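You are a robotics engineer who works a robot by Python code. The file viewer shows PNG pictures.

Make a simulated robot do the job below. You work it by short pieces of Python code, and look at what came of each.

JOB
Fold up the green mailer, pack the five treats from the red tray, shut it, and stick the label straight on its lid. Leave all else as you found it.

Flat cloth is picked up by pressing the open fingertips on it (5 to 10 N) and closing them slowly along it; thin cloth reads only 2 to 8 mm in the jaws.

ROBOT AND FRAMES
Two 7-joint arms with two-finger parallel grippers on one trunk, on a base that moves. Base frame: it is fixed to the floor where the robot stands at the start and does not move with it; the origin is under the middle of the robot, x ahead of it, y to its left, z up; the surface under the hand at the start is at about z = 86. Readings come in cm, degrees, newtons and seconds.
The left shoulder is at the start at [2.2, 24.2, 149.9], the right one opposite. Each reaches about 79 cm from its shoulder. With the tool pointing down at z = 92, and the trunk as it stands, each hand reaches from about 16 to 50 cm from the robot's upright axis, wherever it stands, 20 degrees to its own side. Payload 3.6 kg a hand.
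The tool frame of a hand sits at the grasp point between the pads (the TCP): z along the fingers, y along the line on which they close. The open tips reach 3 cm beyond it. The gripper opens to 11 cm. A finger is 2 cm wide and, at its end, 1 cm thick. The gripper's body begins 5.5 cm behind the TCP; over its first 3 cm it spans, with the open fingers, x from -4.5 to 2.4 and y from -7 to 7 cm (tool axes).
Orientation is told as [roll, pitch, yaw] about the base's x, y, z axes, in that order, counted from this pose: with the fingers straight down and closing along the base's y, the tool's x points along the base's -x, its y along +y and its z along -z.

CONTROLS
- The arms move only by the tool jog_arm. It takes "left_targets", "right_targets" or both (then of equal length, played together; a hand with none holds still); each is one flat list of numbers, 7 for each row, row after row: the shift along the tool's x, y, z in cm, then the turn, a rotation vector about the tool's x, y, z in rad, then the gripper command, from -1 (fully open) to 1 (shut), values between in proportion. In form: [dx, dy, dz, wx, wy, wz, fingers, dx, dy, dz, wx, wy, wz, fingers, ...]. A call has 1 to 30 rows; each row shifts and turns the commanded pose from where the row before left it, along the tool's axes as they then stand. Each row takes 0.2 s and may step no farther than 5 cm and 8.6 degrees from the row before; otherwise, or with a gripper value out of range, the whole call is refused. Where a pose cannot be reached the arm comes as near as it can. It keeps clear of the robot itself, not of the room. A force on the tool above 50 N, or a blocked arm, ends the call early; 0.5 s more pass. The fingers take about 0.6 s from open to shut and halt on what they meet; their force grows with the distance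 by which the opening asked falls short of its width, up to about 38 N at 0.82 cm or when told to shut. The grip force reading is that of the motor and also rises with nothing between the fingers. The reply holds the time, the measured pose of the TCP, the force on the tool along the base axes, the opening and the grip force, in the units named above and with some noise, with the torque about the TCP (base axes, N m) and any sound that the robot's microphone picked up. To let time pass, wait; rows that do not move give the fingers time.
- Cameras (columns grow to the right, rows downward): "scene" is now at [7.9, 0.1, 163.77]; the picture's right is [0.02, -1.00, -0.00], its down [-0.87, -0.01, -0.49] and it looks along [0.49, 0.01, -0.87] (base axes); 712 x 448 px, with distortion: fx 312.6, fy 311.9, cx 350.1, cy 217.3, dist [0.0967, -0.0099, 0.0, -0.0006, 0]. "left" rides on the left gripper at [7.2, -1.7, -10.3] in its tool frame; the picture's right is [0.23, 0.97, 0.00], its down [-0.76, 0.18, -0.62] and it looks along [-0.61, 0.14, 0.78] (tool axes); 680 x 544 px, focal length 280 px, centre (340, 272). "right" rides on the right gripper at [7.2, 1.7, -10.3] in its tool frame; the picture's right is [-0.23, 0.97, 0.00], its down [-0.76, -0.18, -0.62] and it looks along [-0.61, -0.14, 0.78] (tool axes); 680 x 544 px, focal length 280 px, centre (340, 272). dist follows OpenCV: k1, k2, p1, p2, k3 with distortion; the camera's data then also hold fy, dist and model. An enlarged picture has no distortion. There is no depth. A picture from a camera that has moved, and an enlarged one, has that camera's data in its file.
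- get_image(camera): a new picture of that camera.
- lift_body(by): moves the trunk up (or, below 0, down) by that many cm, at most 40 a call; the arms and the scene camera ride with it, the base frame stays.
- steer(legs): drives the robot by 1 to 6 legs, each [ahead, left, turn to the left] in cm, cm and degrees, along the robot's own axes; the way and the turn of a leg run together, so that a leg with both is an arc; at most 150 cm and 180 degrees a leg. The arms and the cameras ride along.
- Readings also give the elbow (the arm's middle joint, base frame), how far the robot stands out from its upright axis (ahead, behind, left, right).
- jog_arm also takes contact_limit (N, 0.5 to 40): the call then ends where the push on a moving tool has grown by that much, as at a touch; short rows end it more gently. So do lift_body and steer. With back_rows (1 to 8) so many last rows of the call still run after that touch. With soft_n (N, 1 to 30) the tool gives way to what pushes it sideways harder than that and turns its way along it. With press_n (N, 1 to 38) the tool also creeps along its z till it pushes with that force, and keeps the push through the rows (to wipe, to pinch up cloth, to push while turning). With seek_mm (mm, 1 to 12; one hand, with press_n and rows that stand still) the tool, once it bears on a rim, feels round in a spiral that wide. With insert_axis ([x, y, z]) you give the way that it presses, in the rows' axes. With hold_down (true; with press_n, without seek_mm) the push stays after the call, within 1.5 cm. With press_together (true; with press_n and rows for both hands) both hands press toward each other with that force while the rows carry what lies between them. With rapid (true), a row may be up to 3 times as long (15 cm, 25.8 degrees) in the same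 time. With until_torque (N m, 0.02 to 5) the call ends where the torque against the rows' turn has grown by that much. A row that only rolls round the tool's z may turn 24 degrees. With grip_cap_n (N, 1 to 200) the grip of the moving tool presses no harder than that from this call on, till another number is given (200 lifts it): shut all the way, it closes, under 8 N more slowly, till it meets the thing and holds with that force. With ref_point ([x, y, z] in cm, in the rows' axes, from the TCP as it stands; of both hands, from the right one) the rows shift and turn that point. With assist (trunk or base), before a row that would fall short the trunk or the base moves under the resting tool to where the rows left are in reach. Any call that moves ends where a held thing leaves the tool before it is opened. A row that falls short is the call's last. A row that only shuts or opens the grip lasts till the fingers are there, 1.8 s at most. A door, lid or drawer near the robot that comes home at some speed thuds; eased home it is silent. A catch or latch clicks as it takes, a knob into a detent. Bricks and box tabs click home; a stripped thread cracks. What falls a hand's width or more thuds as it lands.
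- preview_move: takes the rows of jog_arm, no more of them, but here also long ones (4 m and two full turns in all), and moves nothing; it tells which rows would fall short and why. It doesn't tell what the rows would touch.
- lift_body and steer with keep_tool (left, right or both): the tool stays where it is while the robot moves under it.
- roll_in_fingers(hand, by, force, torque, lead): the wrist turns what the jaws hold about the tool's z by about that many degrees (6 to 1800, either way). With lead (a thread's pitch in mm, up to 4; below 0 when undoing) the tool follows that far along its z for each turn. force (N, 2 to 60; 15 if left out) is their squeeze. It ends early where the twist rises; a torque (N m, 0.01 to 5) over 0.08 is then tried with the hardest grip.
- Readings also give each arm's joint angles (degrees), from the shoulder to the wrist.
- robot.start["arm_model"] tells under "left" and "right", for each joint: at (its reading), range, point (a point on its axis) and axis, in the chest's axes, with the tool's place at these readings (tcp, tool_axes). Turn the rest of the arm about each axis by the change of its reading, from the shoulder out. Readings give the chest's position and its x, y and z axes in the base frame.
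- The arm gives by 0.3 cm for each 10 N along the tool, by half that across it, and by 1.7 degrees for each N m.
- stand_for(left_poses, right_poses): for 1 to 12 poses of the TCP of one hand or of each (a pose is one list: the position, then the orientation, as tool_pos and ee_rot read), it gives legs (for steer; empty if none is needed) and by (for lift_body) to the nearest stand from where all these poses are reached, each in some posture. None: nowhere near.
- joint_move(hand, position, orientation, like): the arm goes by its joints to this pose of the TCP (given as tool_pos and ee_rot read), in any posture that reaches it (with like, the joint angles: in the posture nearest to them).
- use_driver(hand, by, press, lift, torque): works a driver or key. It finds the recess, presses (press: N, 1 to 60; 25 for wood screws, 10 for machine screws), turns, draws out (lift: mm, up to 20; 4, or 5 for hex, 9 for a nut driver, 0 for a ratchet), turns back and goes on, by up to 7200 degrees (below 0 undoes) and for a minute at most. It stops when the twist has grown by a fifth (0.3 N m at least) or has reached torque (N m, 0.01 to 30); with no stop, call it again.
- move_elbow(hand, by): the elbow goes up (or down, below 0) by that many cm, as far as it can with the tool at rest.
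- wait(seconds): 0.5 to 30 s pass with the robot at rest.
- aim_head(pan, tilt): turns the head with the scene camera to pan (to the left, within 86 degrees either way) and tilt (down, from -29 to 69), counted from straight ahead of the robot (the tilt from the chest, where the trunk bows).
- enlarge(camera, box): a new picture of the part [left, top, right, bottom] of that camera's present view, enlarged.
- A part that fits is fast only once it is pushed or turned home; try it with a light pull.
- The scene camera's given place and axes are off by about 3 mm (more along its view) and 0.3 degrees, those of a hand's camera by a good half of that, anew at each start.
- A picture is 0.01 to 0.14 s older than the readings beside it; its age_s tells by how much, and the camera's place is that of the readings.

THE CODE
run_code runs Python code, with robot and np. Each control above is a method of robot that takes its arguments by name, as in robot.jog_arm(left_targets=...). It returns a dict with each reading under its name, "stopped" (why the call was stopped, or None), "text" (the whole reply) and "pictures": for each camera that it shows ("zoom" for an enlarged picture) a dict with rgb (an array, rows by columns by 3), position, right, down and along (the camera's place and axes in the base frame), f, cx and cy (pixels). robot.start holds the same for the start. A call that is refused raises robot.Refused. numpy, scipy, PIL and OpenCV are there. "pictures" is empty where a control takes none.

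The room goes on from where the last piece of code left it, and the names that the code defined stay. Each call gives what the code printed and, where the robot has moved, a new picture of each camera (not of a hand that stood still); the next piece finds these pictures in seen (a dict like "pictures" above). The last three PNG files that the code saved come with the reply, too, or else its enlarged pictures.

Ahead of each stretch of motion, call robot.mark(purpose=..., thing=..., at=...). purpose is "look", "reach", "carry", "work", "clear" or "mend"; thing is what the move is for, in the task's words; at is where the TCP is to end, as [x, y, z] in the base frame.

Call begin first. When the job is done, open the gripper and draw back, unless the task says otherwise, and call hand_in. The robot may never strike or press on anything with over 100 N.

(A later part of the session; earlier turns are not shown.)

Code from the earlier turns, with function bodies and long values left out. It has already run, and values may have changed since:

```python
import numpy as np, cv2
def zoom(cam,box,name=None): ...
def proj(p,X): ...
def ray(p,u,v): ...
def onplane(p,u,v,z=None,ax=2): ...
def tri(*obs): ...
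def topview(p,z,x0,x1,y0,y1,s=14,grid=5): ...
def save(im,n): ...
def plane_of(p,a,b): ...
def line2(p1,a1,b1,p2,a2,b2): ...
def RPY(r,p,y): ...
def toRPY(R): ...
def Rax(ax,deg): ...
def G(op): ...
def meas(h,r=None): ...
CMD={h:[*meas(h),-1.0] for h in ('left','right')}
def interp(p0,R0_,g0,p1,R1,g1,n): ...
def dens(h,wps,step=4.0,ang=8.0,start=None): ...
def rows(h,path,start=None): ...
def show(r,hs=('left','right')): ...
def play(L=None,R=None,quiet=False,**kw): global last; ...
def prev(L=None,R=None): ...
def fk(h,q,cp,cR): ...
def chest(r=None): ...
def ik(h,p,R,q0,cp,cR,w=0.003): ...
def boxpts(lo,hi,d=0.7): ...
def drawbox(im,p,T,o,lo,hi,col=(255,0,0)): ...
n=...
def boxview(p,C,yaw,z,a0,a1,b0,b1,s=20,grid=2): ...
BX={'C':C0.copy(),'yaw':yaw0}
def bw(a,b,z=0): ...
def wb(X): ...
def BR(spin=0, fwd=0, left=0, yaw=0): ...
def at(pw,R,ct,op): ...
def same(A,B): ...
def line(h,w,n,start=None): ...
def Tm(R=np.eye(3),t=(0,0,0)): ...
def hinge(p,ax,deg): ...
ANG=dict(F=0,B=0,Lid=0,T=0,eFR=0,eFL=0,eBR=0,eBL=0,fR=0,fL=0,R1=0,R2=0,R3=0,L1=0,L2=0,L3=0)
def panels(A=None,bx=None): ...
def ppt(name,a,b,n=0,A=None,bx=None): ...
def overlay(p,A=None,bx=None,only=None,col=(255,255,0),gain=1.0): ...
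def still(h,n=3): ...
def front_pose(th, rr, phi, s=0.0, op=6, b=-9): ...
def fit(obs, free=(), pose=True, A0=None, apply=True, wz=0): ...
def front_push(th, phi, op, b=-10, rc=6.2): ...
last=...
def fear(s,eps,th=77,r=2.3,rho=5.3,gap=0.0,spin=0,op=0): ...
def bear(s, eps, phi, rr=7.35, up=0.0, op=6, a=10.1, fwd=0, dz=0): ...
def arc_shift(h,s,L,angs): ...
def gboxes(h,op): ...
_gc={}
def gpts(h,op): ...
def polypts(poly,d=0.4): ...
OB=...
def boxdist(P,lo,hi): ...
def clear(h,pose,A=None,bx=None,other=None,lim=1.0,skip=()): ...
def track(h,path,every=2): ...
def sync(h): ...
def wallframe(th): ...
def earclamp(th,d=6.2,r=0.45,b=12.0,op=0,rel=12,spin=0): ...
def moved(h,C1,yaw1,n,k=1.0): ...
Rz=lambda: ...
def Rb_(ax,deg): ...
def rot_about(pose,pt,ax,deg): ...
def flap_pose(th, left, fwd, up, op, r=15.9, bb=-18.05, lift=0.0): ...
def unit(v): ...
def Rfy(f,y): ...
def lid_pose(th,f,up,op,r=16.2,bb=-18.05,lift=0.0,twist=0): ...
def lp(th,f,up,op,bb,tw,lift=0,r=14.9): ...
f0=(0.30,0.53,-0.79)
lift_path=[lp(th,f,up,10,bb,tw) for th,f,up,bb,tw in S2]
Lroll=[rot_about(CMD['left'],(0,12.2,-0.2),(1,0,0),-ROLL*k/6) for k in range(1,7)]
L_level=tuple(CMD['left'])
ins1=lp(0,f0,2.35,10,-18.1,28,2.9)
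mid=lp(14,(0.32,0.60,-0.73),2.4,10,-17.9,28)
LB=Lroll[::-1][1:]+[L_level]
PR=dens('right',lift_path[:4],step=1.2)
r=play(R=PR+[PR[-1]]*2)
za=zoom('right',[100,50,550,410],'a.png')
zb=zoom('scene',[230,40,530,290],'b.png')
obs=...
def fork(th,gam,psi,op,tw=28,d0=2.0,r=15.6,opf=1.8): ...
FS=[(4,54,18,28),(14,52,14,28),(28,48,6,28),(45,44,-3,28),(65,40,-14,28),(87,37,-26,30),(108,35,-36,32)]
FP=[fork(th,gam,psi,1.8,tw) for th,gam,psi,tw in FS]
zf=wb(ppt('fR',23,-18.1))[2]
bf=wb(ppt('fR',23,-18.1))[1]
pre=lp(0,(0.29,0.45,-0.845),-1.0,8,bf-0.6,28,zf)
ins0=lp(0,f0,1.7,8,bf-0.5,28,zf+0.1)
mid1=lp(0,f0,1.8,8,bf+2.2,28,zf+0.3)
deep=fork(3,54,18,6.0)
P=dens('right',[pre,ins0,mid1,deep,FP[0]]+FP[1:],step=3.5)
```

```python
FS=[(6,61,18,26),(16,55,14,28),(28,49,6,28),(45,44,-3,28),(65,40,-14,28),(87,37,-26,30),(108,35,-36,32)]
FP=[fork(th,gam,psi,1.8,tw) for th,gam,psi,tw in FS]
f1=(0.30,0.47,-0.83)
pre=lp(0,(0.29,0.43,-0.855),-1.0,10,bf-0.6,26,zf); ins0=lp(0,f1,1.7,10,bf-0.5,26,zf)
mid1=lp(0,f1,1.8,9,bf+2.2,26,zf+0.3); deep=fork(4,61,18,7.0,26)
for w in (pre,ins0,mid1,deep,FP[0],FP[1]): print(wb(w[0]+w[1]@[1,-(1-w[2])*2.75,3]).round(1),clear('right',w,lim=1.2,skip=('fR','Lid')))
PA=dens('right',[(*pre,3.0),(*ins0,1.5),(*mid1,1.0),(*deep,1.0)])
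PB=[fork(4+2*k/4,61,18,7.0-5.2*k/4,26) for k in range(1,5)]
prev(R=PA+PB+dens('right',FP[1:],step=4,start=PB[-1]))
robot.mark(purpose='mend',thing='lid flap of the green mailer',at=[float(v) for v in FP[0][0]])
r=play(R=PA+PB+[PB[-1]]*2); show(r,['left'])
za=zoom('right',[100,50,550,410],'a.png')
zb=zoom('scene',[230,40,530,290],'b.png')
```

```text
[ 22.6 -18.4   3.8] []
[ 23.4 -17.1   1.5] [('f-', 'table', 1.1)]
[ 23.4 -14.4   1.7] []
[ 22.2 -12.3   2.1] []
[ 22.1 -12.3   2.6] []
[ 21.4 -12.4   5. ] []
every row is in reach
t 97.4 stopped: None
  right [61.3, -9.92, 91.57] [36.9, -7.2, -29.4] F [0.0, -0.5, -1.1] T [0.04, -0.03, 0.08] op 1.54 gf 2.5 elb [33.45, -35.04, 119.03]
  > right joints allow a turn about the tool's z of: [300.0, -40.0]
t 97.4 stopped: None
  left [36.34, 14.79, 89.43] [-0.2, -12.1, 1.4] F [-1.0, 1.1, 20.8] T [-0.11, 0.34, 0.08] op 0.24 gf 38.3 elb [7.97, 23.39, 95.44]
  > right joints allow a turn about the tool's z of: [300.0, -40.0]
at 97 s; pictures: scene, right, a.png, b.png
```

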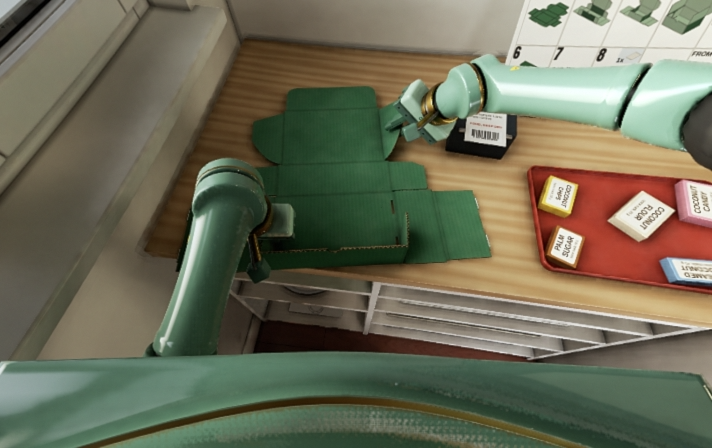

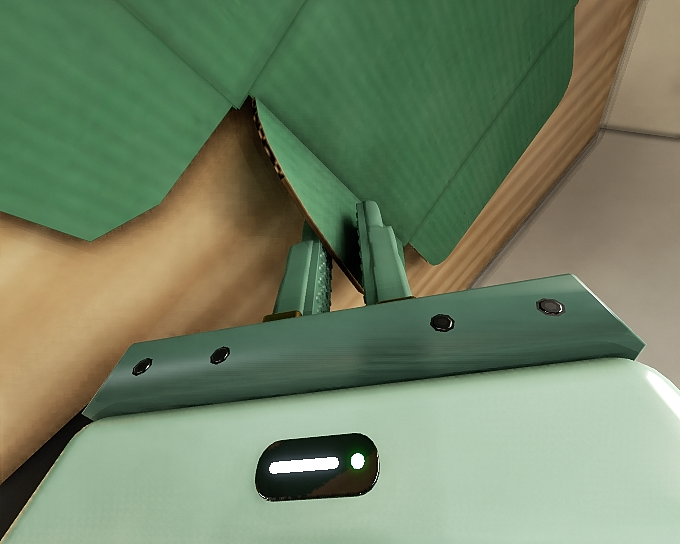

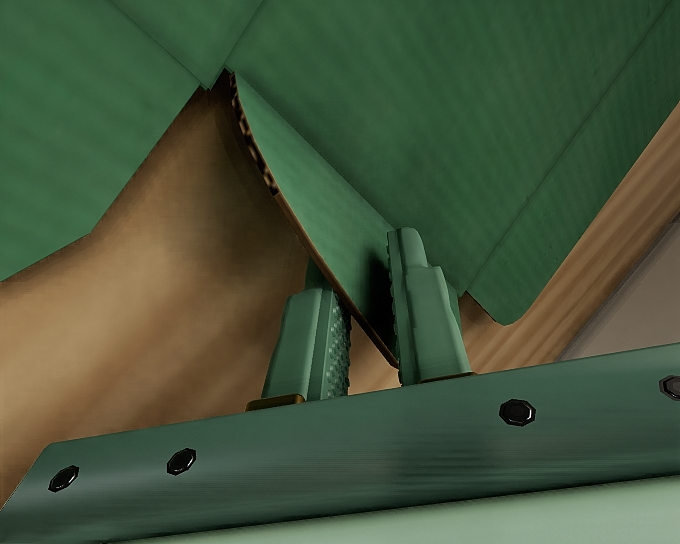

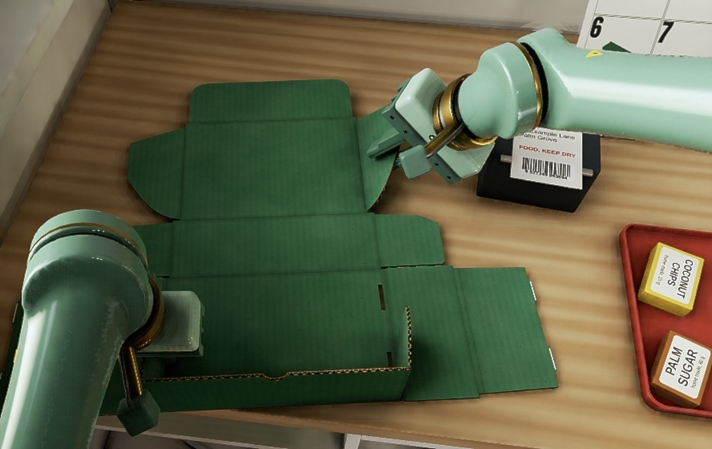

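```python
obs=[(zb,479,397,'base',-8,-20.15),(zb,452,266,'base',8,-20.15),(zb,526,267,'base',7.25,-28.3),(zb,556,386,'base',-7.25,-28.3),(zb,186,124,'Lid',31.15,11.2),(zb,356,117,'Lid',31.15,-11.2),(zb,410,367,'F',-15.6,-12),(zb,172,276,'base',8.05,12),(zb,382,267,'base',8.05,-12)]
fit(obs,['B','F'],A0={'B':5})
FS=[(16,55,14,28),(28,49,6,28),(45,44,-3,28),(65,40,-14,28),(87,37,-26,30),(108,35,-36,32)]
FP=[fork(th,gam,psi,1.9,tw,opf=1.9) for th,gam,psi,tw in FS]
PA=dens('right',FP[:4],step=1.4); PB=dens('right',FP[4:],step=1.6,start=PA[-1])
prev(R=PA+PB)
robot.mark(purpose='work',thing='back wall of the green mailer',at=[float(v) for v in FP[-1][0]])
r=play(R=PA); show(r,['left'])
zb=zoom('scene',[230,40,530,290],'b.png')
```

```text
C [39.62  3.37 86.22] yaw 3.62 {'B': np.float64(2.9), 'F': np.float64(90.3)} res [0.08 0.1  0.2  0.16 0.09 0.12 0.1  0.22 0.11]
every row is in reach
t 100.3 stopped: None
  right [52.51, -11.03, 101.95] [53.8, -34.9, -6.2] F [1.5, -2.5, -1.9] T [-0.12, -0.04, -0.02] op 1.87 gf 2.0 elb [25.89, -46.59, 119.18]
  > right joints allow a turn about the tool's z of: [360.0, -10.0]
t 100.3 stopped: None
  left [36.34, 14.77, 89.43] [-0.8, -12.1, 1.2] F [-2.2, 1.8, 20.8] T [-0.38, 0.29, -0.16] op 0.24 gf 37.6 elb [8.04, 23.79, 95.49]
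  > right joints allow a turn about the tool's z of: [360.0, -10.0]
at 100 s; pictures: scene, right, b.png
```

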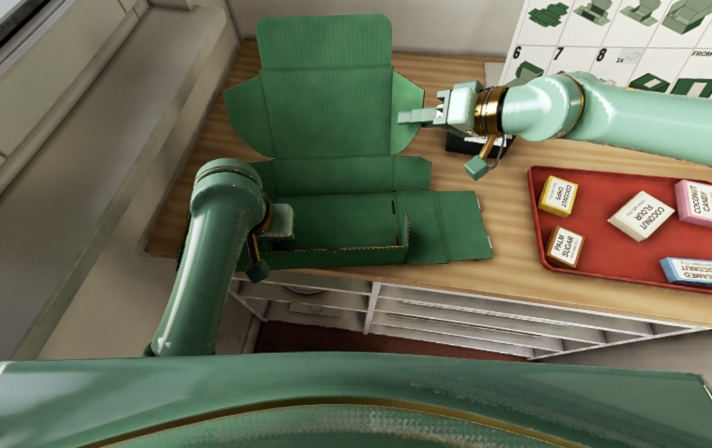

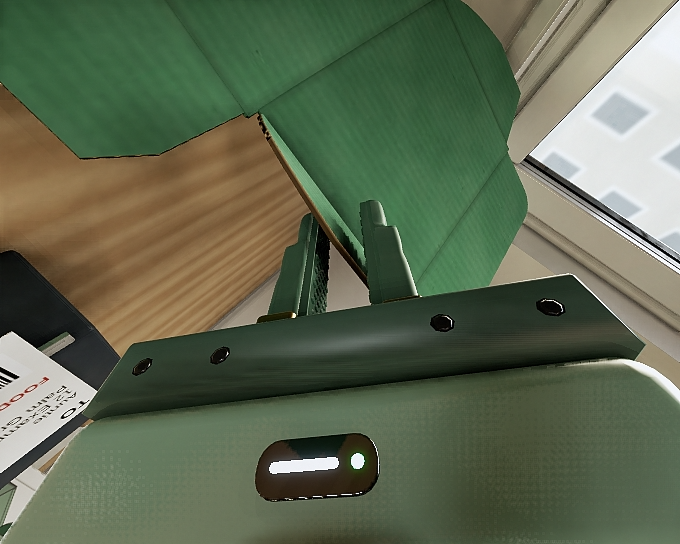

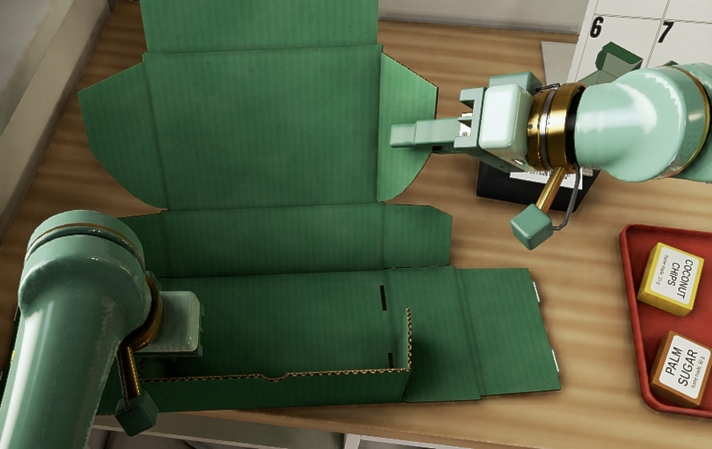

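```python
obs=[(zb,481,399,'base',-8,-20.15),(zb,455,267,'base',8,-20.15),(zb,528,268,'base',7.25,-28.3),(zb,560,389,'base',-7.25,-28.3),(zb,143,54,'Lid',31.15,11.2),(zb,382,44,'Lid',31.15,-11.2),(zb,410,368,'F',-15.6,-12),(zb,172,276,'base',8.05,12),(zb,383,267,'base',8.05,-12),(zb,168,208,'B',15.75,11.2),(zb,377,201,'B',15.75,-11.2),(zb,452,215,'eBR',13.8,-19.3),(zb,79,93,'fL',28.05,18.1),(zb,438,88,'fR',28.05,-18.1)]
fit(obs,['B','Lid','F','fR'],A0={'B':55,'Lid':10},apply=False)
for th,l in ((100,8),(104,8),(98,15)): print(th,l,clear('left',meas('left')+(1,),A={'B':th,'Lid':l},lim=2,skip=('base','eFL','L1','F')))
```

```text
C [39.48  3.23 86.22] yaw 3.66 {'B': np.float64(52.9), 'Lid': np.float64(7.5), 'F': np.float64(90.7), 'fR': np.float64(52.4)} res [0.13 0.21 0.26 0.19 0.25 0.23 0.24 0.15 0.18 0.21 0.08 0.28 0.24 0.1 ]
100 8 [('f+', 'table', 0.2), ('f-', 'table', 0.3)]
104 8 [('wrist', 'T', 1.9), ('f+', 'table', 0.2), ('f-', 'table', 0.3)]
98 15 [('f+', 'table', 0.2), ('f-', 'table', 0.3)]
at 100 s; pictures: none, as the robot has not moved
```

```python
FS=[(87,37,-25,30),(104,35,-33,32),(116,35,-40,34)]
FP=[fork(th,gam,psi,2.0,tw,opf=2.0) for th,gam,psi,tw in FS]
PB=dens('right',FP,step=1.6)
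r=prev(R=PB)
if 'every' in r['text']:
    r=play(R=PB+[PB[-1]]*3); show(r,['left'])
zb=zoom('scene',[200,60,500,310],'b.png')
```

```text
every row is in reach
t 103.2 stopped: None
  right [38.66, -11.8, 100.56] [24.8, -65.5, 19.6] F [1.4, -1.6, -0.1] T [-0.05, -0.08, -0.09] op 1.99 gf 1.8 elb [8.53, -46.94, 105.15]
  > right joints allow a turn about the tool's z of: [170.0, -10.0]
t 103.2 stopped: None
  left [36.45, 14.81, 89.37] [-0.4, -12.1, 0.9] F [1.7, -1.1, 21.7] T [-0.04, 0.29, -0.23] op 0.24 gf 37.9 elb [7.67, 23.88, 95.74]
  > right joints allow a turn about the tool's z of: [170.0, -10.0]
at 103 s; pictures: scene, right, b.png
```

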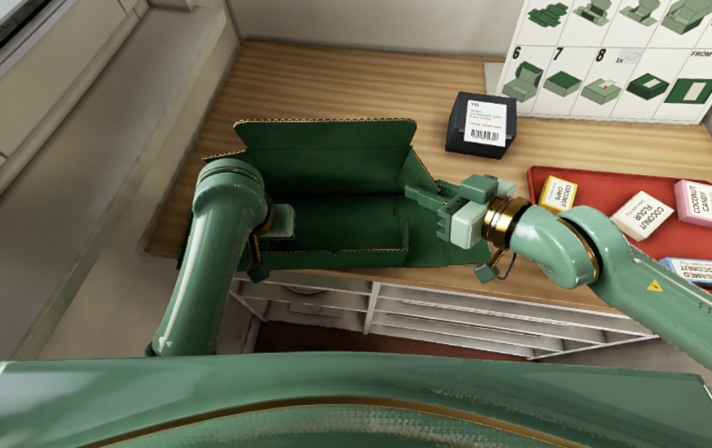

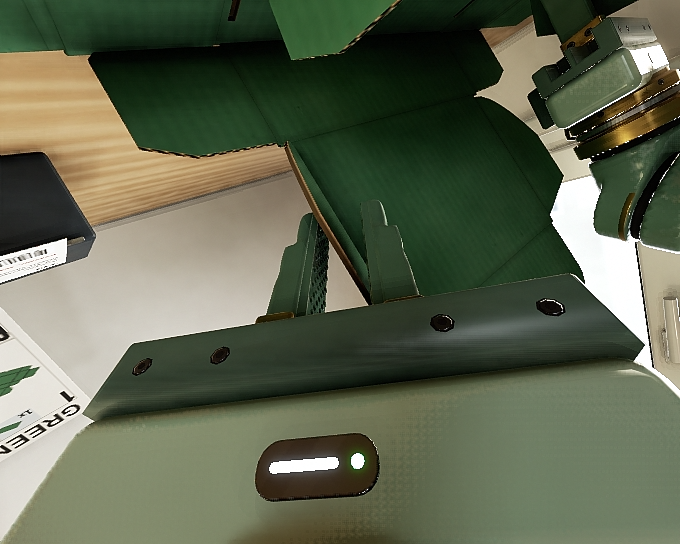

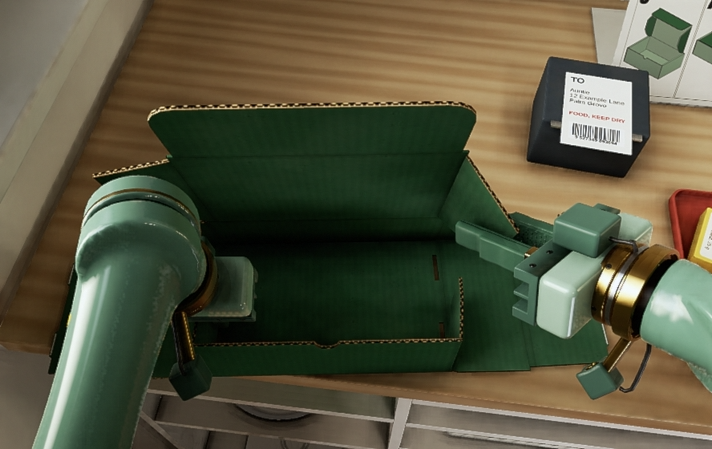

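```python
pr=seen['right']
obs=[(zb,529,370,'base',-8,-20.15),(zb,461,339,'F',-15.6,-12),(zb,50,374,'base',-7.25,28.3),(zb,168,155,'Lid',31.15,11.2),(zb,469,152,'Lid',31.15,-11.2),(zb,94,177,'fL',28.05,18.1),(pr,288,145,'B',15.75,-11.2),(pr,138,148,'eBR',13.8,-19.3),(pr,475,97,'B',15.75,11.2),(zb,310,102,'T',38.3,0)]
fit(obs,['B','Lid','F','T'],A0={'B':104,'Lid':8},apply=False)
```

```text
C [39.1   3.19 86.22] yaw 2.27 {'B': np.float64(106.1), 'Lid': np.float64(1.1), 'F': np.float64(90.8), 'T': np.float64(-1.4)} res [0.23 0.12 0.15 0.16 0.07 0.2  0.16 0.17 0.29 0.14]
at 103 s; pictures: none, as the robot has not moved
```

```python
BX['C']=np.array([39.15,3.2,86.22]); BX['yaw']=2.4
def gboxes(h,op):
    s=-1 if h=='left' else 1
    return {'f+':([-1,op/2,0.5],[1,op/2+1,3]),'f-':([-1,-op/2-1,0.5],[1,-op/2,3]),
       'u+':([-1,op/2,-6],[1,op/2+1.5,0.5]),'u-':([-1,-op/2-1.5,-6],[1,-op/2,0.5]),
       'body':([-2.5,-5.4,-11.5],[2.4,5.4,-5.5]),'lump':([-4.5,-2.6,-11.5],[-2.4,2.6,-5.5]),
       'wrist':([-3.8,-3.8,-23],[3.8,3.8,-11.5]),'cam':([5.6,s*1.7-1.9,-13.6],[10.0,s*1.7+1.9,-9.0])}
_gc.clear()
FS=[(100,33,-31,32),(82,31,-22,30),(66,30,-14,28),(54,30,-8,28)]
FP=[fork(th,gam,psi,2.0,tw,opf=2.0) for th,gam,psi,tw in FS]
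w=FP[-1]; w_open=(w[0]-1.0*w[1][:,2],w[1],G(4.5)); w_out=(w[0]-6.5*w[1][:,2]+[0,0,0.8],w[1],G(5))
P=dens('right',FP+[w_open,w_out],step=2.2)
print(clear('right',w_out,A={'B':50,'fR':30},lim=2),clear('right',w_open,A={'B':50,'fR':30},lim=2)); prev(R=P)
robot.mark(purpose='clear',thing='back wall of the green mailer',at=[float(v) for v in w_out[0]])
r=play(R=P)
za=zoom('right',[50,0,600,440],'a.png')
zb=zoom('scene',[200,20,530,300],'b.png')
```

```text
[] [('f-', 'fR', 0.7), ('u-', 'fR', 0.7)]
right hand would fall short: row 5, 6, 7, 8, 9, 10, 12, 13, 14 (row 5: joint 7 at its end (1 is at the shoulder); short by 0.6 cm and 1.0 degrees; another posture of the arm reaches the last pose; with assist the robot looks for a place from which the rows are in reach)
t 105.3 stopped: None
  right [47.49, -12.4, 103.01] [50.4, -45.4, 3.3] F [0.5, -2.1, 0.5] T [-0.02, -0.01, -0.03] op 1.96 gf 0.4 elb [21.72, -49.24, 117.2]
  > right hand out of reach, approached as far as the arm can: row 6 (row 6: joint 7 at its end (1 is at the shoulder); short by 1.5 cm and 5.0 degrees)
  > right joints allow a turn about the tool's z of: [360.0, 0.0]
at 105 s; pictures: scene, right, a.png, b.png
```

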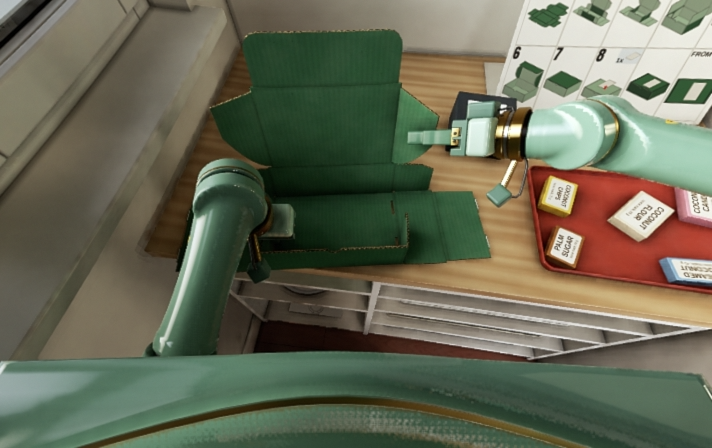

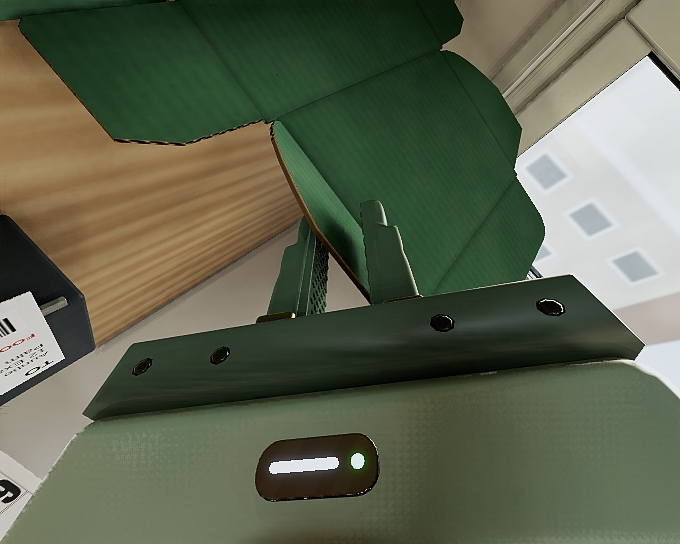

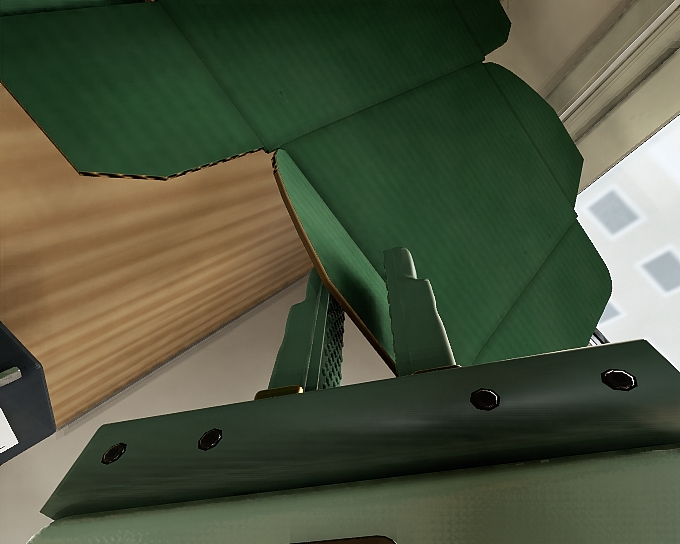

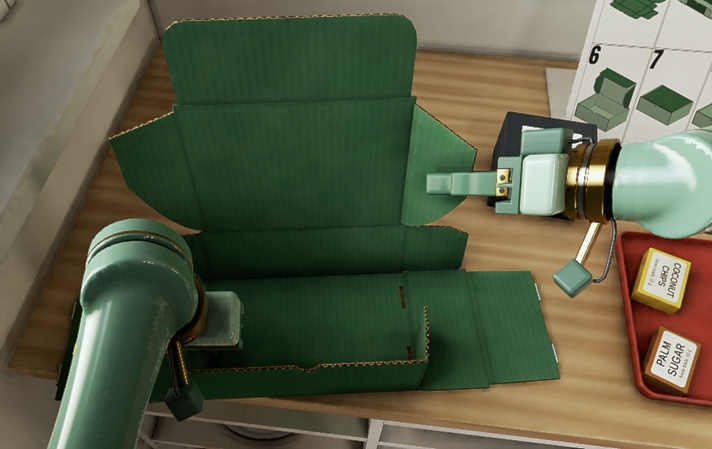

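```python
def play(L=None,R=None,quiet=False,check=True,**kw):
    global last
    P={'left':L,'right':R}; P={h:list(v) for h,v in P.items() if v}
    n=max(len(v) for v in P.values())
    for h in P: P[h]+= [P[h][-1]]*(n-len(P[h]))
    if check and 'press_n' not in kw:
        idx=np.unique(np.linspace(0,n-1,min(n,30)).round().astype(int))
        t=robot.preview_move(**{h+'_targets':rows(h,[P[h][i] for i in idx]) for h in P})['text']
        if 'every row is in reach' not in t: raise RuntimeError('NOT MOVED: '+t)
    for i in range(0,n,30):
        a={h+'_targets':rows(h,P[h][i:i+30]) for h in P}
        r=robot.jog_arm(**a,**kw); last=r
        if not r['stopped'] and 'out of reach' in r['text']: r['stopped']='fell short'
        for h in P: CMD[h]=list(P[h][i:i+30][-1])
        if not quiet or r['stopped']: show(r,P.keys())
        if r['stopped'] or 'press_n' in kw or 'soft_n' in kw:
            for h in P: sync(h)
        if r['stopped']: break
    return r
def show(r,hs=('left','right')):
    print('t',r['clock'],'stopped:',r['stopped'])
    for h in hs: print(' ',h,r[h+'_tool_pos'],r[h+'_ee_rot'],'F',r[h+'_force'],'T',r[h+'_wrist_torque'],'op',r[h+'_opening'],'gf',r[h+'_grip_force'],'elb',r[h+'_elbow'])
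    known=('clock','left_','right_','trunk travel','robot x','stands out','chest','head pan','left joints allow','right joints allow','stopped in')
    for l in r['text'].split('\n'):
        if not l.startswith(known) and l.strip(): print('  >',l)
sync('right'); CMD['right'][2]=G(2.0)
FS=[(72,38,-18,36,2.4),(62,41,-12,38,2.8),(53,42,-8,38,3.2)]
FP=[fork(th,gam,psi,op,tw,opf=op,d0=2.3) for th,gam,psi,tw,op in FS]
w=FP[-1]; w_open=(w[0]-1.0*w[1][:,2],w[1],G(5.5)); w_out=(w[0]-6.5*w[1][:,2]+[0,0,0.3],w[1],G(6))
P=dens('right',FP+[w_open,w_out],step=2.2)
print(clear('right',w_out,A={'B':50,'fR':30},lim=2),clear('right',w_open,A={'B':50,'fR':30},lim=2))
r=play(R=P)
za=zoom('right',[50,0,600,440],'a.png')
zb=zoom('scene',[200,20,530,300],'b.png')
```

```text
[] [('f-', 'fR', -0.2), ('u-', 'fR', 0.1)]
t 108.3 stopped: None
  right [51.86, -16.02, 104.43] [57.9, -17.8, -18.1] F [0.0, 0.4, -0.4] T [0.0, 0.02, 0.0] op 6.0 gf 0.0 elb [22.2, -48.72, 117.58]
at 108 s; pictures: scene, right, a.png, b.png
```

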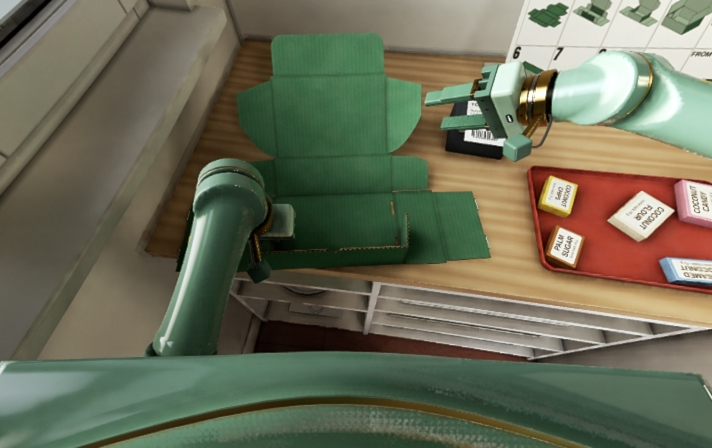

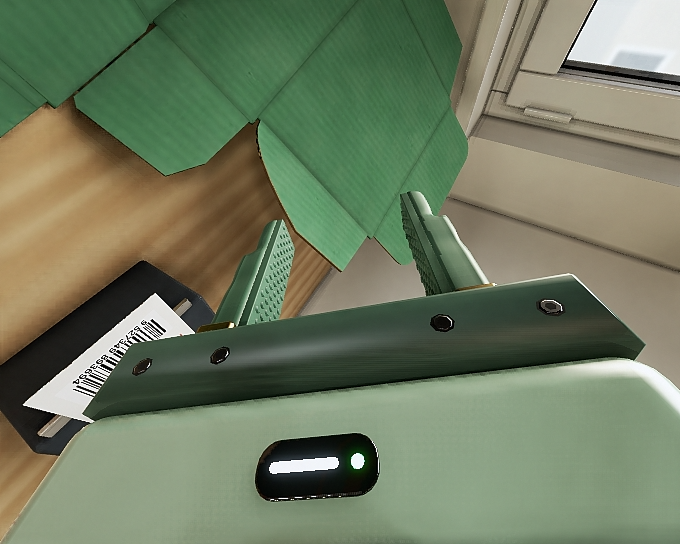

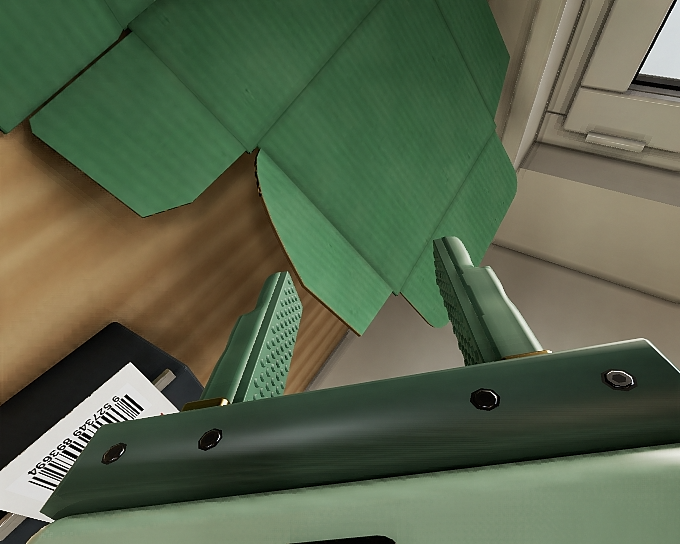

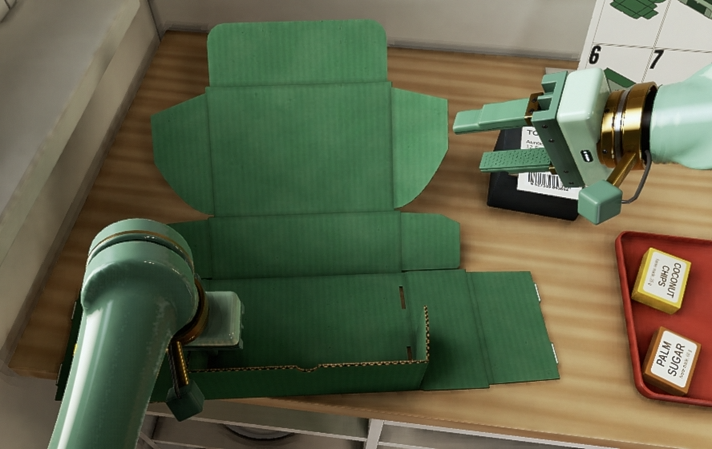

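```python
obs=[(zb,490,387,'base',-8,-20.15),(zb,464,270,'base',8,-20.15),(zb,530,271,'base',7.25,-28.3),(zb,560,378,'base',-7.25,-28.3),(zb,205,87,'Lid',31.15,11.2),(zb,390,81,'Lid',31.15,-11.2),(zb,427,361,'F',-15.6,-12),(zb,56,400,'base',-7.25,28.3),(zb,214,215,'B',15.75,11.2),(zb,394,210,'B',15.75,-11.2),(zb,459,225,'eBR',13.8,-19.3),(zb,150,116,'fL',28.05,18.1),(zb,447,98,'fR',28.05,-18.1),
(za,259,149,'B',15.75,-11.2),(za,143,217,'eBR',13.8,-19.3),(za,361,336,'fR',28.05,-18.1),(za,397,294,'Lid',31.15,-11.2),(za,30,121,'eBR',8.6,-19.3)]
fit(obs,['B','Lid','F','fR'],A0={'B':45,'Lid':0})
```

```text
C [39.43  3.46 86.22] yaw 3.61 {'B': np.float64(37.4), 'Lid': np.float64(-0.7), 'F': np.float64(90.2), 'fR': np.float64(27.6)} res [0.07 0.15 0.09 0.06 0.08 0.13 0.09 0.12 0.19 0.02 0.21 0.12 0.09 0.32
 0.17 0.13 0.14 0.4 ]
at 108 s; pictures: none, as the robot has not moved
```

```python
def fingerpts(sg,op,both=False):
    out=[]
    for s in ((sg,-sg) if both else (sg,)):
        a=boxpts([-1,0,0.5],[1,1,3],0.25); b=boxpts([-1,0,-5.5],[1,1.5,0.5],0.25)
        P=np.vstack([a,b]); P[:,1]=s*(P[:,1]+op/2); out.append(P)
    return np.vstack(out)
def push_panel(H,e,m,L,R,d_tip,sg,op,gap=0.0,both=False):
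    # H, e, m in the box frame; finger sg (tool y side) just touches the panel from behind
    Rb=Rz().T@R; ref=np.array([0,sg*op/2,3.]); Q=(fingerpts(sg,op,both)-ref)@Rb.T+d_tip*e
    k=Q@e<=L
    x=-0.12-gap-(Q[k]@m).max()
    return at(bw(*(np.asarray(H)+d_tip*e+x*m)),R,ref,op)
def backear(s,th,eps,f,tw,d_tip,op,r=3.0,gap=0.0):
    t=np.radians(th); E=np.radians(eps); rh=np.array([np.cos(t),0,np.sin(t)]); n=np.array([-np.sin(t),0,np.cos(t)]); bb=np.array([0,s,0.])
    e=bb*np.cos(E)+n*np.sin(E); m=-bb*np.sin(E)+n*np.cos(E)
    R=Rfy(f,[0,1,0])@Rax([0,0,1],tw)
    return push_panel(np.array([7.95,s*12.0,-0.1])+r*rh,e,m,7.35,R,d_tip,s,op,gap)
SE=[(38,0,(0.28,0.52,-0.81),12,6.35,8),(41,12,(0.3,0.54,-0.79),12,5.9,8),(45,28,(0.33,0.54,-0.77),10,5.4,8),(46,48,(0.36,0.52,-0.77),8,5.2,7.5),(45,70,(0.38,0.48,-0.79),5,5.2,7),(43,95,(0.4,0.42,-0.81),3,5.2,6.5),(40,120,(0.42,0.38,-0.82),0,5.2,6),(37,142,(0.43,0.35,-0.83),0,5.2,5.5),(34,156,(0.44,0.33,-0.83),0,5.2,5.5),(32,164,(0.44,0.33,-0.83),0,5.2,5.5)]
EP=[backear(-1,*s) for s in SE]
w=EP[0]; 
start=(w[0]+Rz()@[0,-0.7,0],w[1],w[2]); above=(start[0]+Rz()@[0,-1.6,0]-3.0*w[1][:,2]+[0,0,1],w[1],w[2])
PA=dens('right',[above,(*start,1.5)],step=3); PB=dens('right',EP,step=1.3,start=PA[-1])
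prev(R=PA+PB)
for x in PA: print(clear('right',x,lim=1.0),end=' ')
print()
for x,s in zip(EP,SE): print(s[:2],wb(x[0]+x[1]@[0,-s[5]/2,3]).round(1),[c for c in clear('right',x,A={'B':s[0],'eBR':s[1]},lim=1.2,other=CMD['left']) if c[1]!='eBR' or c[0][1]!='-'])
```

```text
every row is in reach
[] [] [] [] [] [] [('f-', 'eBR', 0.9), ('f-', 'table', 0.2)] [('f+', 'B', 0.8), ('f+', 'eBR', 0.6), ('f-', 'eBR', 0.7), ('u-', 'eBR', 0.9), ('f-', 'table', -0.7)] 
(38, 0) [ 11.8 -18.4  -0.1] [('f+', 'B', 0.5), ('f+', 'Lid', 1.0), ('f+', 'eBR', 0.5), ('f+', 'fR', 1.2), ('f-', 'table', -0.7), ('u-', 'table', 1.1)]
(41, 12) [ 10.6 -18.2   1.4] [('f-', 'table', 0.8)]
(45, 28) [  9.2 -17.5   2.9] []
(46, 48) [  7.6 -16.1   4.4] []
(45, 70) [  6.7 -14.1   5.4] []
(43, 95) [  6.6 -11.7   5.7] []
(40, 120) [ 7.3 -9.6  5.4] []
(37, 142) [ 8.3 -8.1  4.4] []
(34, 156) [ 9.1 -7.3  3.5] []
(32, 164) [ 9.6 -7.1  2.9] []
at 108 s; pictures: scene
```

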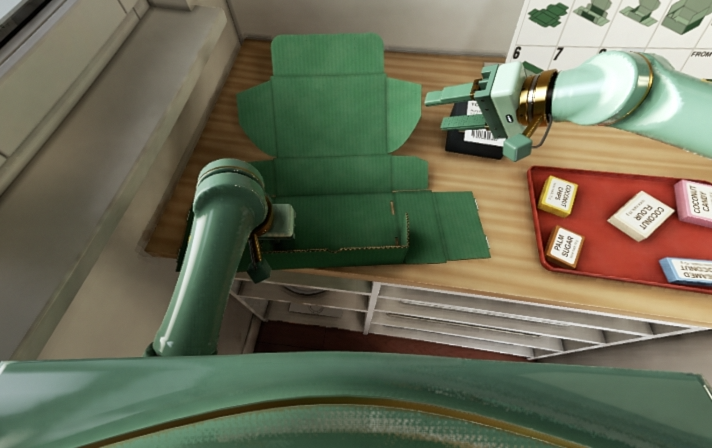

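```python
SE=[(38,0,(0.26,0.62,-0.74),14,6.4,9,4.3),(42,12,(0.28,0.62,-0.73),14,5.8,9,4.2),(46,28,(0.32,0.6,-0.73),12,5.3,8.5,4.0),(47,48,(0.36,0.55,-0.75),8,5.2,8,3.7),(46,70,(0.38,0.48,-0.79),5,5.2,7,3.4),(43,95,(0.4,0.42,-0.81),3,5.2,6.5,3.1),(40,120,(0.42,0.38,-0.82),0,5.2,6,3),(37,142,(0.43,0.35,-0.83),0,5.2,5.5,3),(34,156,(0.44,0.33,-0.83),0,5.2,5.5,3),(32,163,(0.44,0.33,-0.83),0,5.2,5.5,3)]
EP=[backear(-1,*s) for s in SE]
w=EP[0]
start=(w[0]+Rz()@[0,-0.7,0],w[1],w[2]); above=(start[0]+Rz()@[0,-1.2,0]-3.0*w[1][:,2]+[0,0,1],w[1],w[2])
PA=dens('right',[above,(*start,1.2)],step=3); PB=dens('right',EP,step=1.3,start=PA[-1])
bad=[c for x in PA+PB[:1] for c in clear('right',x,lim=0.7)]; print(bad)
if min([c[2] for c in bad if c[1] in('table','disp','label')]+[1])>0.15:
    robot.mark(purpose='reach',thing='back right ear of the green mailer',at=[float(v) for v in start[0]])
    r=play(R=PA,quiet=True)
    robot.mark(purpose='work',thing='back right ear of the green mailer',at=[float(v) for v in EP[-1][0]])
    r=play(R=PB+[PB[-1]]*2); show(r,['left'])
    za=zoom('right',[50,0,600,440],'a.png')
    zb=zoom('scene',[200,20,530,300],'b.png')
```

```text
[('f-', 'eBR', 0.6), ('f-', 'table', 0.4), ('f-', 'eBR', 0.1), ('u-', 'eBR', 0.6), ('f-', 'table', 0.4)]
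t 114.8 stopped: None
  right [47.48, -1.13, 92.31] [19.3, -27.9, 3.6] F [0.0, -0.8, 0.7] T [-0.02, -0.03, -0.06] op 5.49 gf 0.6 elb [32.17, -34.99, 114.78]
t 114.8 stopped: None
  left [36.36, 14.97, 89.34] [0.0, -12.2, 1.5] F [-0.3, 0.6, 20.6] T [0.11, 0.34, 0.07] op 0.24 gf 38.1 elb [7.77, 23.57, 95.55]
at 115 s; pictures: scene, right, a.png, b.png
```

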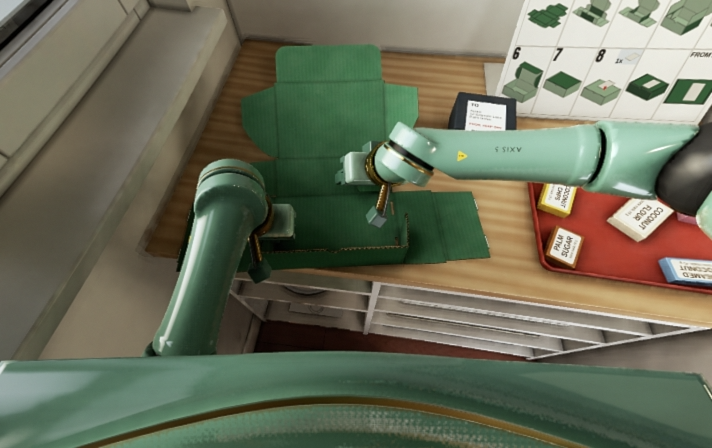

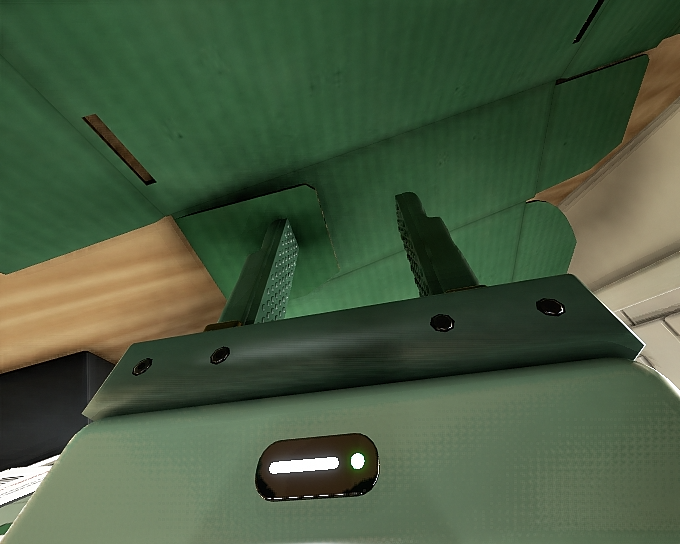

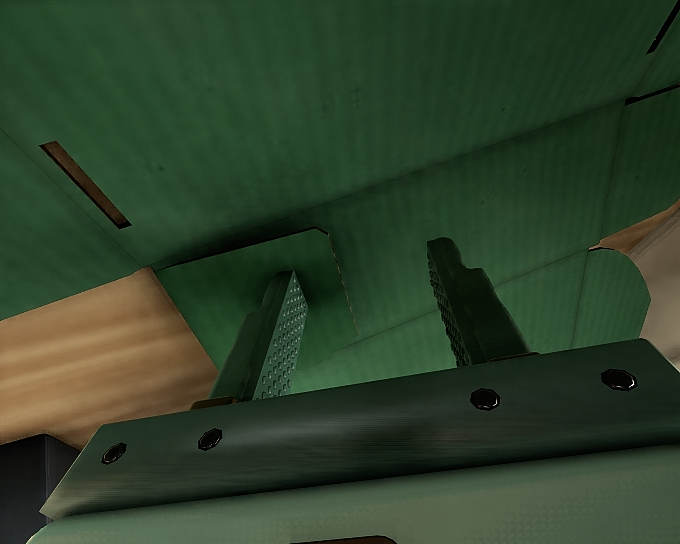

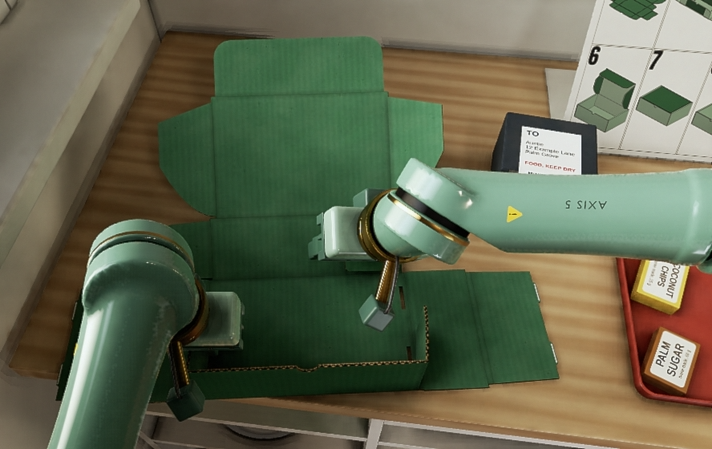

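```python
obs=[(zb,211,97,'Lid',31.15,11.2),(zb,388,92,'Lid',31.15,-11.2),(za,329,234,'eBR',8.6,-19.3),(za,357,337,'eBR',13.8,-19.3),(za,588,250,'B',15.75,11.2)]
fit(obs,['B','eBR'],pose=False,A0={'B':32,'eBR':160},apply=False)
```

```text
C [39.43  3.46 86.22] yaw 3.61 {'B': np.float64(29.4), 'eBR': np.float64(163.8)} res [0.06 0.13 0.28 0.16 0.14]
at 115 s; pictures: none, as the robot has not moved
```

```python
ANG.update(B=35,eBR=84,Lid=0)
OB['treats']=boxpts([0,-28,86],[20,0,90.2],1.0)@Rax([0,0,1],-6).T+[32.5,-35.5,0]
def side_pose(s,th,left,d_tip,op,a=0.0,fwd=0,tw=0,gap=0.0,L=16.1,z0=0):
    t=np.radians(th); e=np.array([0,s*np.cos(t),np.sin(t)]); m=np.array([0,-s*np.sin(t),np.cos(t)])
    R=BR(left=-s*left,fwd=fwd)@Rax([0,0,1],tw)
    return push_panel(np.array([a,s*12.25,-0.1+z0]),e,m,L,R,d_tip,s,op,gap)
sync('left'); CMD['left'][2]=1.0
L_level=(*meas('left'),1.0)
ROLL=5.0
Lroll=[rot_about(L_level,(0,12.2,-0.2),(1,0,0),-ROLL*k/5) for k in range(1,6)]
rel=[backear(-1,*s) for s in [(33,150,(0.44,0.33,-0.83),0,5.2,5.5,3),(35,128,(0.42,0.36,-0.83),0,5.2,6,3),(36,104,(0.4,0.38,-0.83),2,5.4,7,3),(36,80,(0.36,0.4,-0.84),4,6.0,8,3),(36,66,(0.3,0.42,-0.86),5,8.3,8,2.5)]]
preS=side_pose(-1,0,36,17.2,8,z0=3.3,tw=5,fwd=5,gap=0.0,L=30); 
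preS=at(bw(0,-29.0,4.6),BR(left=36,fwd=5)@Rax([0,0,1],5),[0,-4,3],8)
PR=dens('right',rel,step=1.8); PR+=dens('right',[preS],step=3,start=PR[-1])
PL=[tuple(CMD['left'])]*(len(PR)-6)+[L_level]+Lroll
for x in PR: print([c for c in clear('right',x,lim=0.8) if c[1]!='eBR'],end=' ')
print([clear('right',x,lim=0.8) for x in PR[-8:]])
robot.mark(purpose='reach',thing='right side panel of the green mailer',at=[float(v) for v in preS[0]])
n=len(PR)-6
r=play(R=PR[:n],quiet=True)
r=play([L_level]+Lroll,PR[n:])
za=zoom('right',[50,0,600,440],'a.png')
zb=zoom('scene',[300,120,560,290],'b.png')
```

```text
Traceback (most recent call last):
  File "code86", line 12, in <module>
    rel=[backear(-1,*s) for s in [(33,150,(0.44,0.33,-0.83),0,5.2,5.5,3),(35,128,(0.42,0.36,-0.83),0,5.2,6,3),(36,104,(0.4,0.38,-0.83),2,5.4,7,3),(36,80,(0.36,0.4,-0.84),4,6.0,8,3),(36,66,(0.3,0.42,-0.86),5,8.3,8,2.5)]]
         ~~~~~~~^^^^^^^
  File "code83", line 18, in backear
    return push_panel(np.array([7.95,s*12.0,-0.1])+r*rh,e,m,7.35,R,d_tip,s,op,gap)
  File "code83", line 12, in push_panel
    x=-0.12-gap-(Q[k]@m).max()
                ~~~~~~~~~~~~^^
ValueError: zero-size array to reduction operation maximum which has no identity
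at 115 s; pictures: none, as the robot has not moved
```

```python
rel=[backear(-1,*s) for s in [(33,150,(0.44,0.33,-0.83),0,5.2,5.5,3),(35,128,(0.42,0.36,-0.83),0,5.2,6,3),(36,104,(0.4,0.38,-0.83),2,5.4,7,3),(36,80,(0.36,0.4,-0.84),4,5.8,8,3)]]
w=rel[-1]; rel.append((w[0]+Rz()@[-2.5,-1.8,3.0],w[1],w[2]))
preS=at(bw(0,-29.0,4.6),BR(left=36,fwd=5)@Rax([0,0,1],5),[0,-4,3],8)
PR=dens('right',rel,step=1.8); PR+=dens('right',[at(bw(0,-21,8.5),BR(left=30,fwd=12)@Rax([0,0,1],5),[0,-4,3],8),preS],step=2.5,start=PR[-1])
bad=[[c for c in clear('right',x,lim=0.8)] for x in PR]; print(bad)
robot.mark(purpose='reach',thing='right side panel of the green mailer',at=[float(v) for v in preS[0]])
n=len(PR)-6
r=play(R=PR[:n],quiet=True)
r=play([L_level]+Lroll,PR[n:])
za=zoom('right',[50,0,600,440],'a.png')
zb=zoom('scene',[300,120,560,290],'b.png')
```

```text
[[], [], [], [('u-', 'eBR', 0.1)], [('f-', 'eBR', 0.0), ('u-', 'eBR', -0.2)], [('f-', 'eBR', -0.4), ('u-', 'eBR', 0.4)], [('f-', 'eBR', 0.6)], [], [], [], [], [], [], [], [], [], []]
t 119.1 stopped: None
  left [36.51, 15.24, 89.48] [-4.3, -12.5, 2.4] F [0.5, -1.3, 4.0] T [0.44, 0.01, -0.02] op 0.24 gf 37.9 elb [7.51, 24.61, 95.5]
  right [41.32, -23.67, 95.46] [36.4, -2.3, -0.5] F [0.0, 0.3, 1.5] T [-0.03, 0.01, -0.01] op 8.0 gf 0.1 elb [19.02, -51.55, 120.13]
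at 119 s; pictures: scene, right, left, a.png, b.png
```

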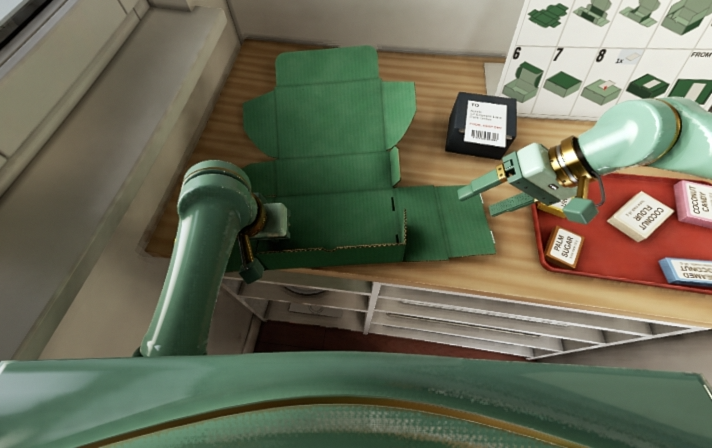

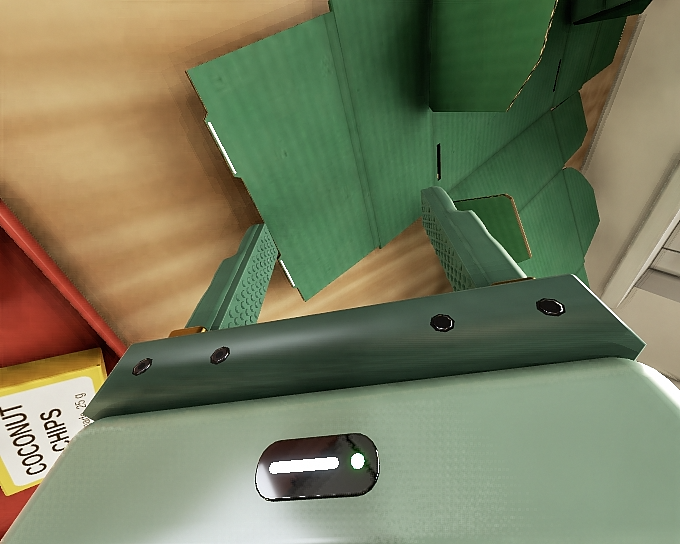

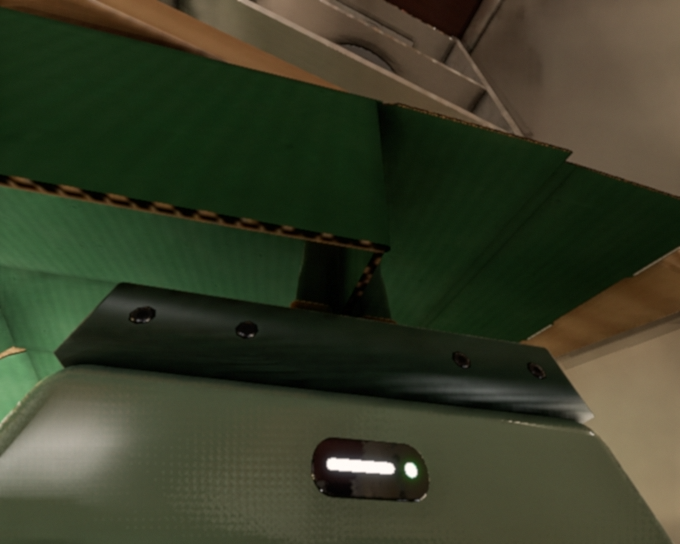

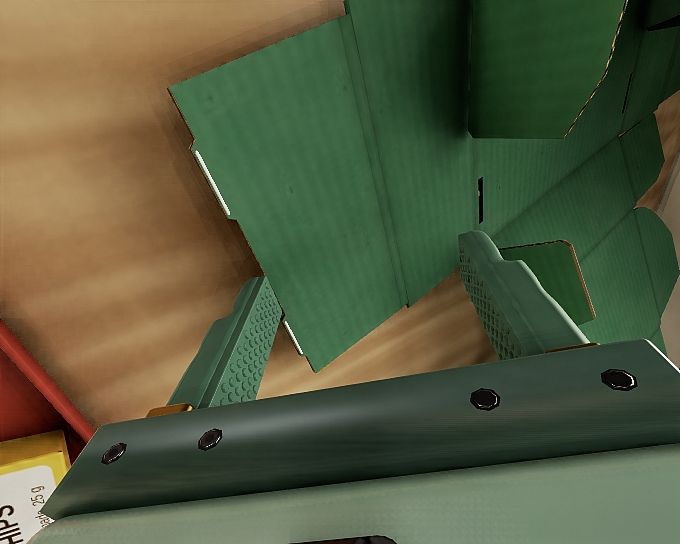

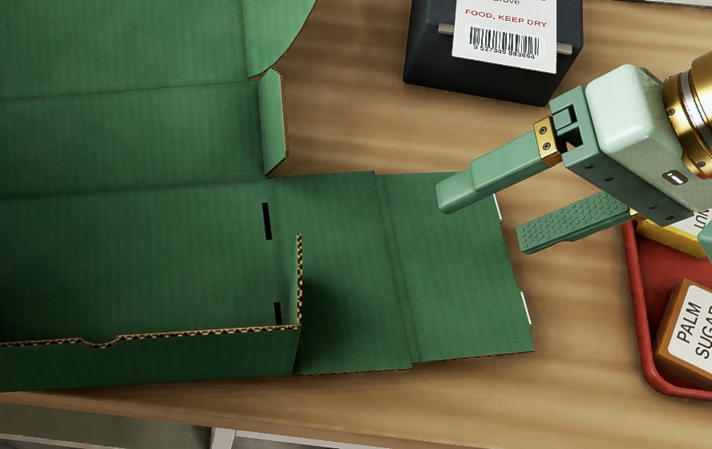

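```python
X,e=tri((za,168,90),(zb,535,351)); print(wb(X).round(2),e)
X,e=tri((za,407,307),(zb,374,171)); print(wb(X).round(2),e)
X,e=tri((za,302,354),(zb,497,196)); print(wb(X).round(2),e)
X,e=tri((za,197,152),(zb,530,323)); print(wb(X).round(2),e)
```

```text
[ -7.66 -28.09   2.86] [0.01, 0.01]
[  7.76 -20.11   2.37] [0.04, 0.04]
[  4.63 -28.47   3.34] [0.2, 0.2]
[ -5.72 -28.23   3.01] [0.05, 0.05]
at 119 s; pictures: none, as the robot has not moved
```

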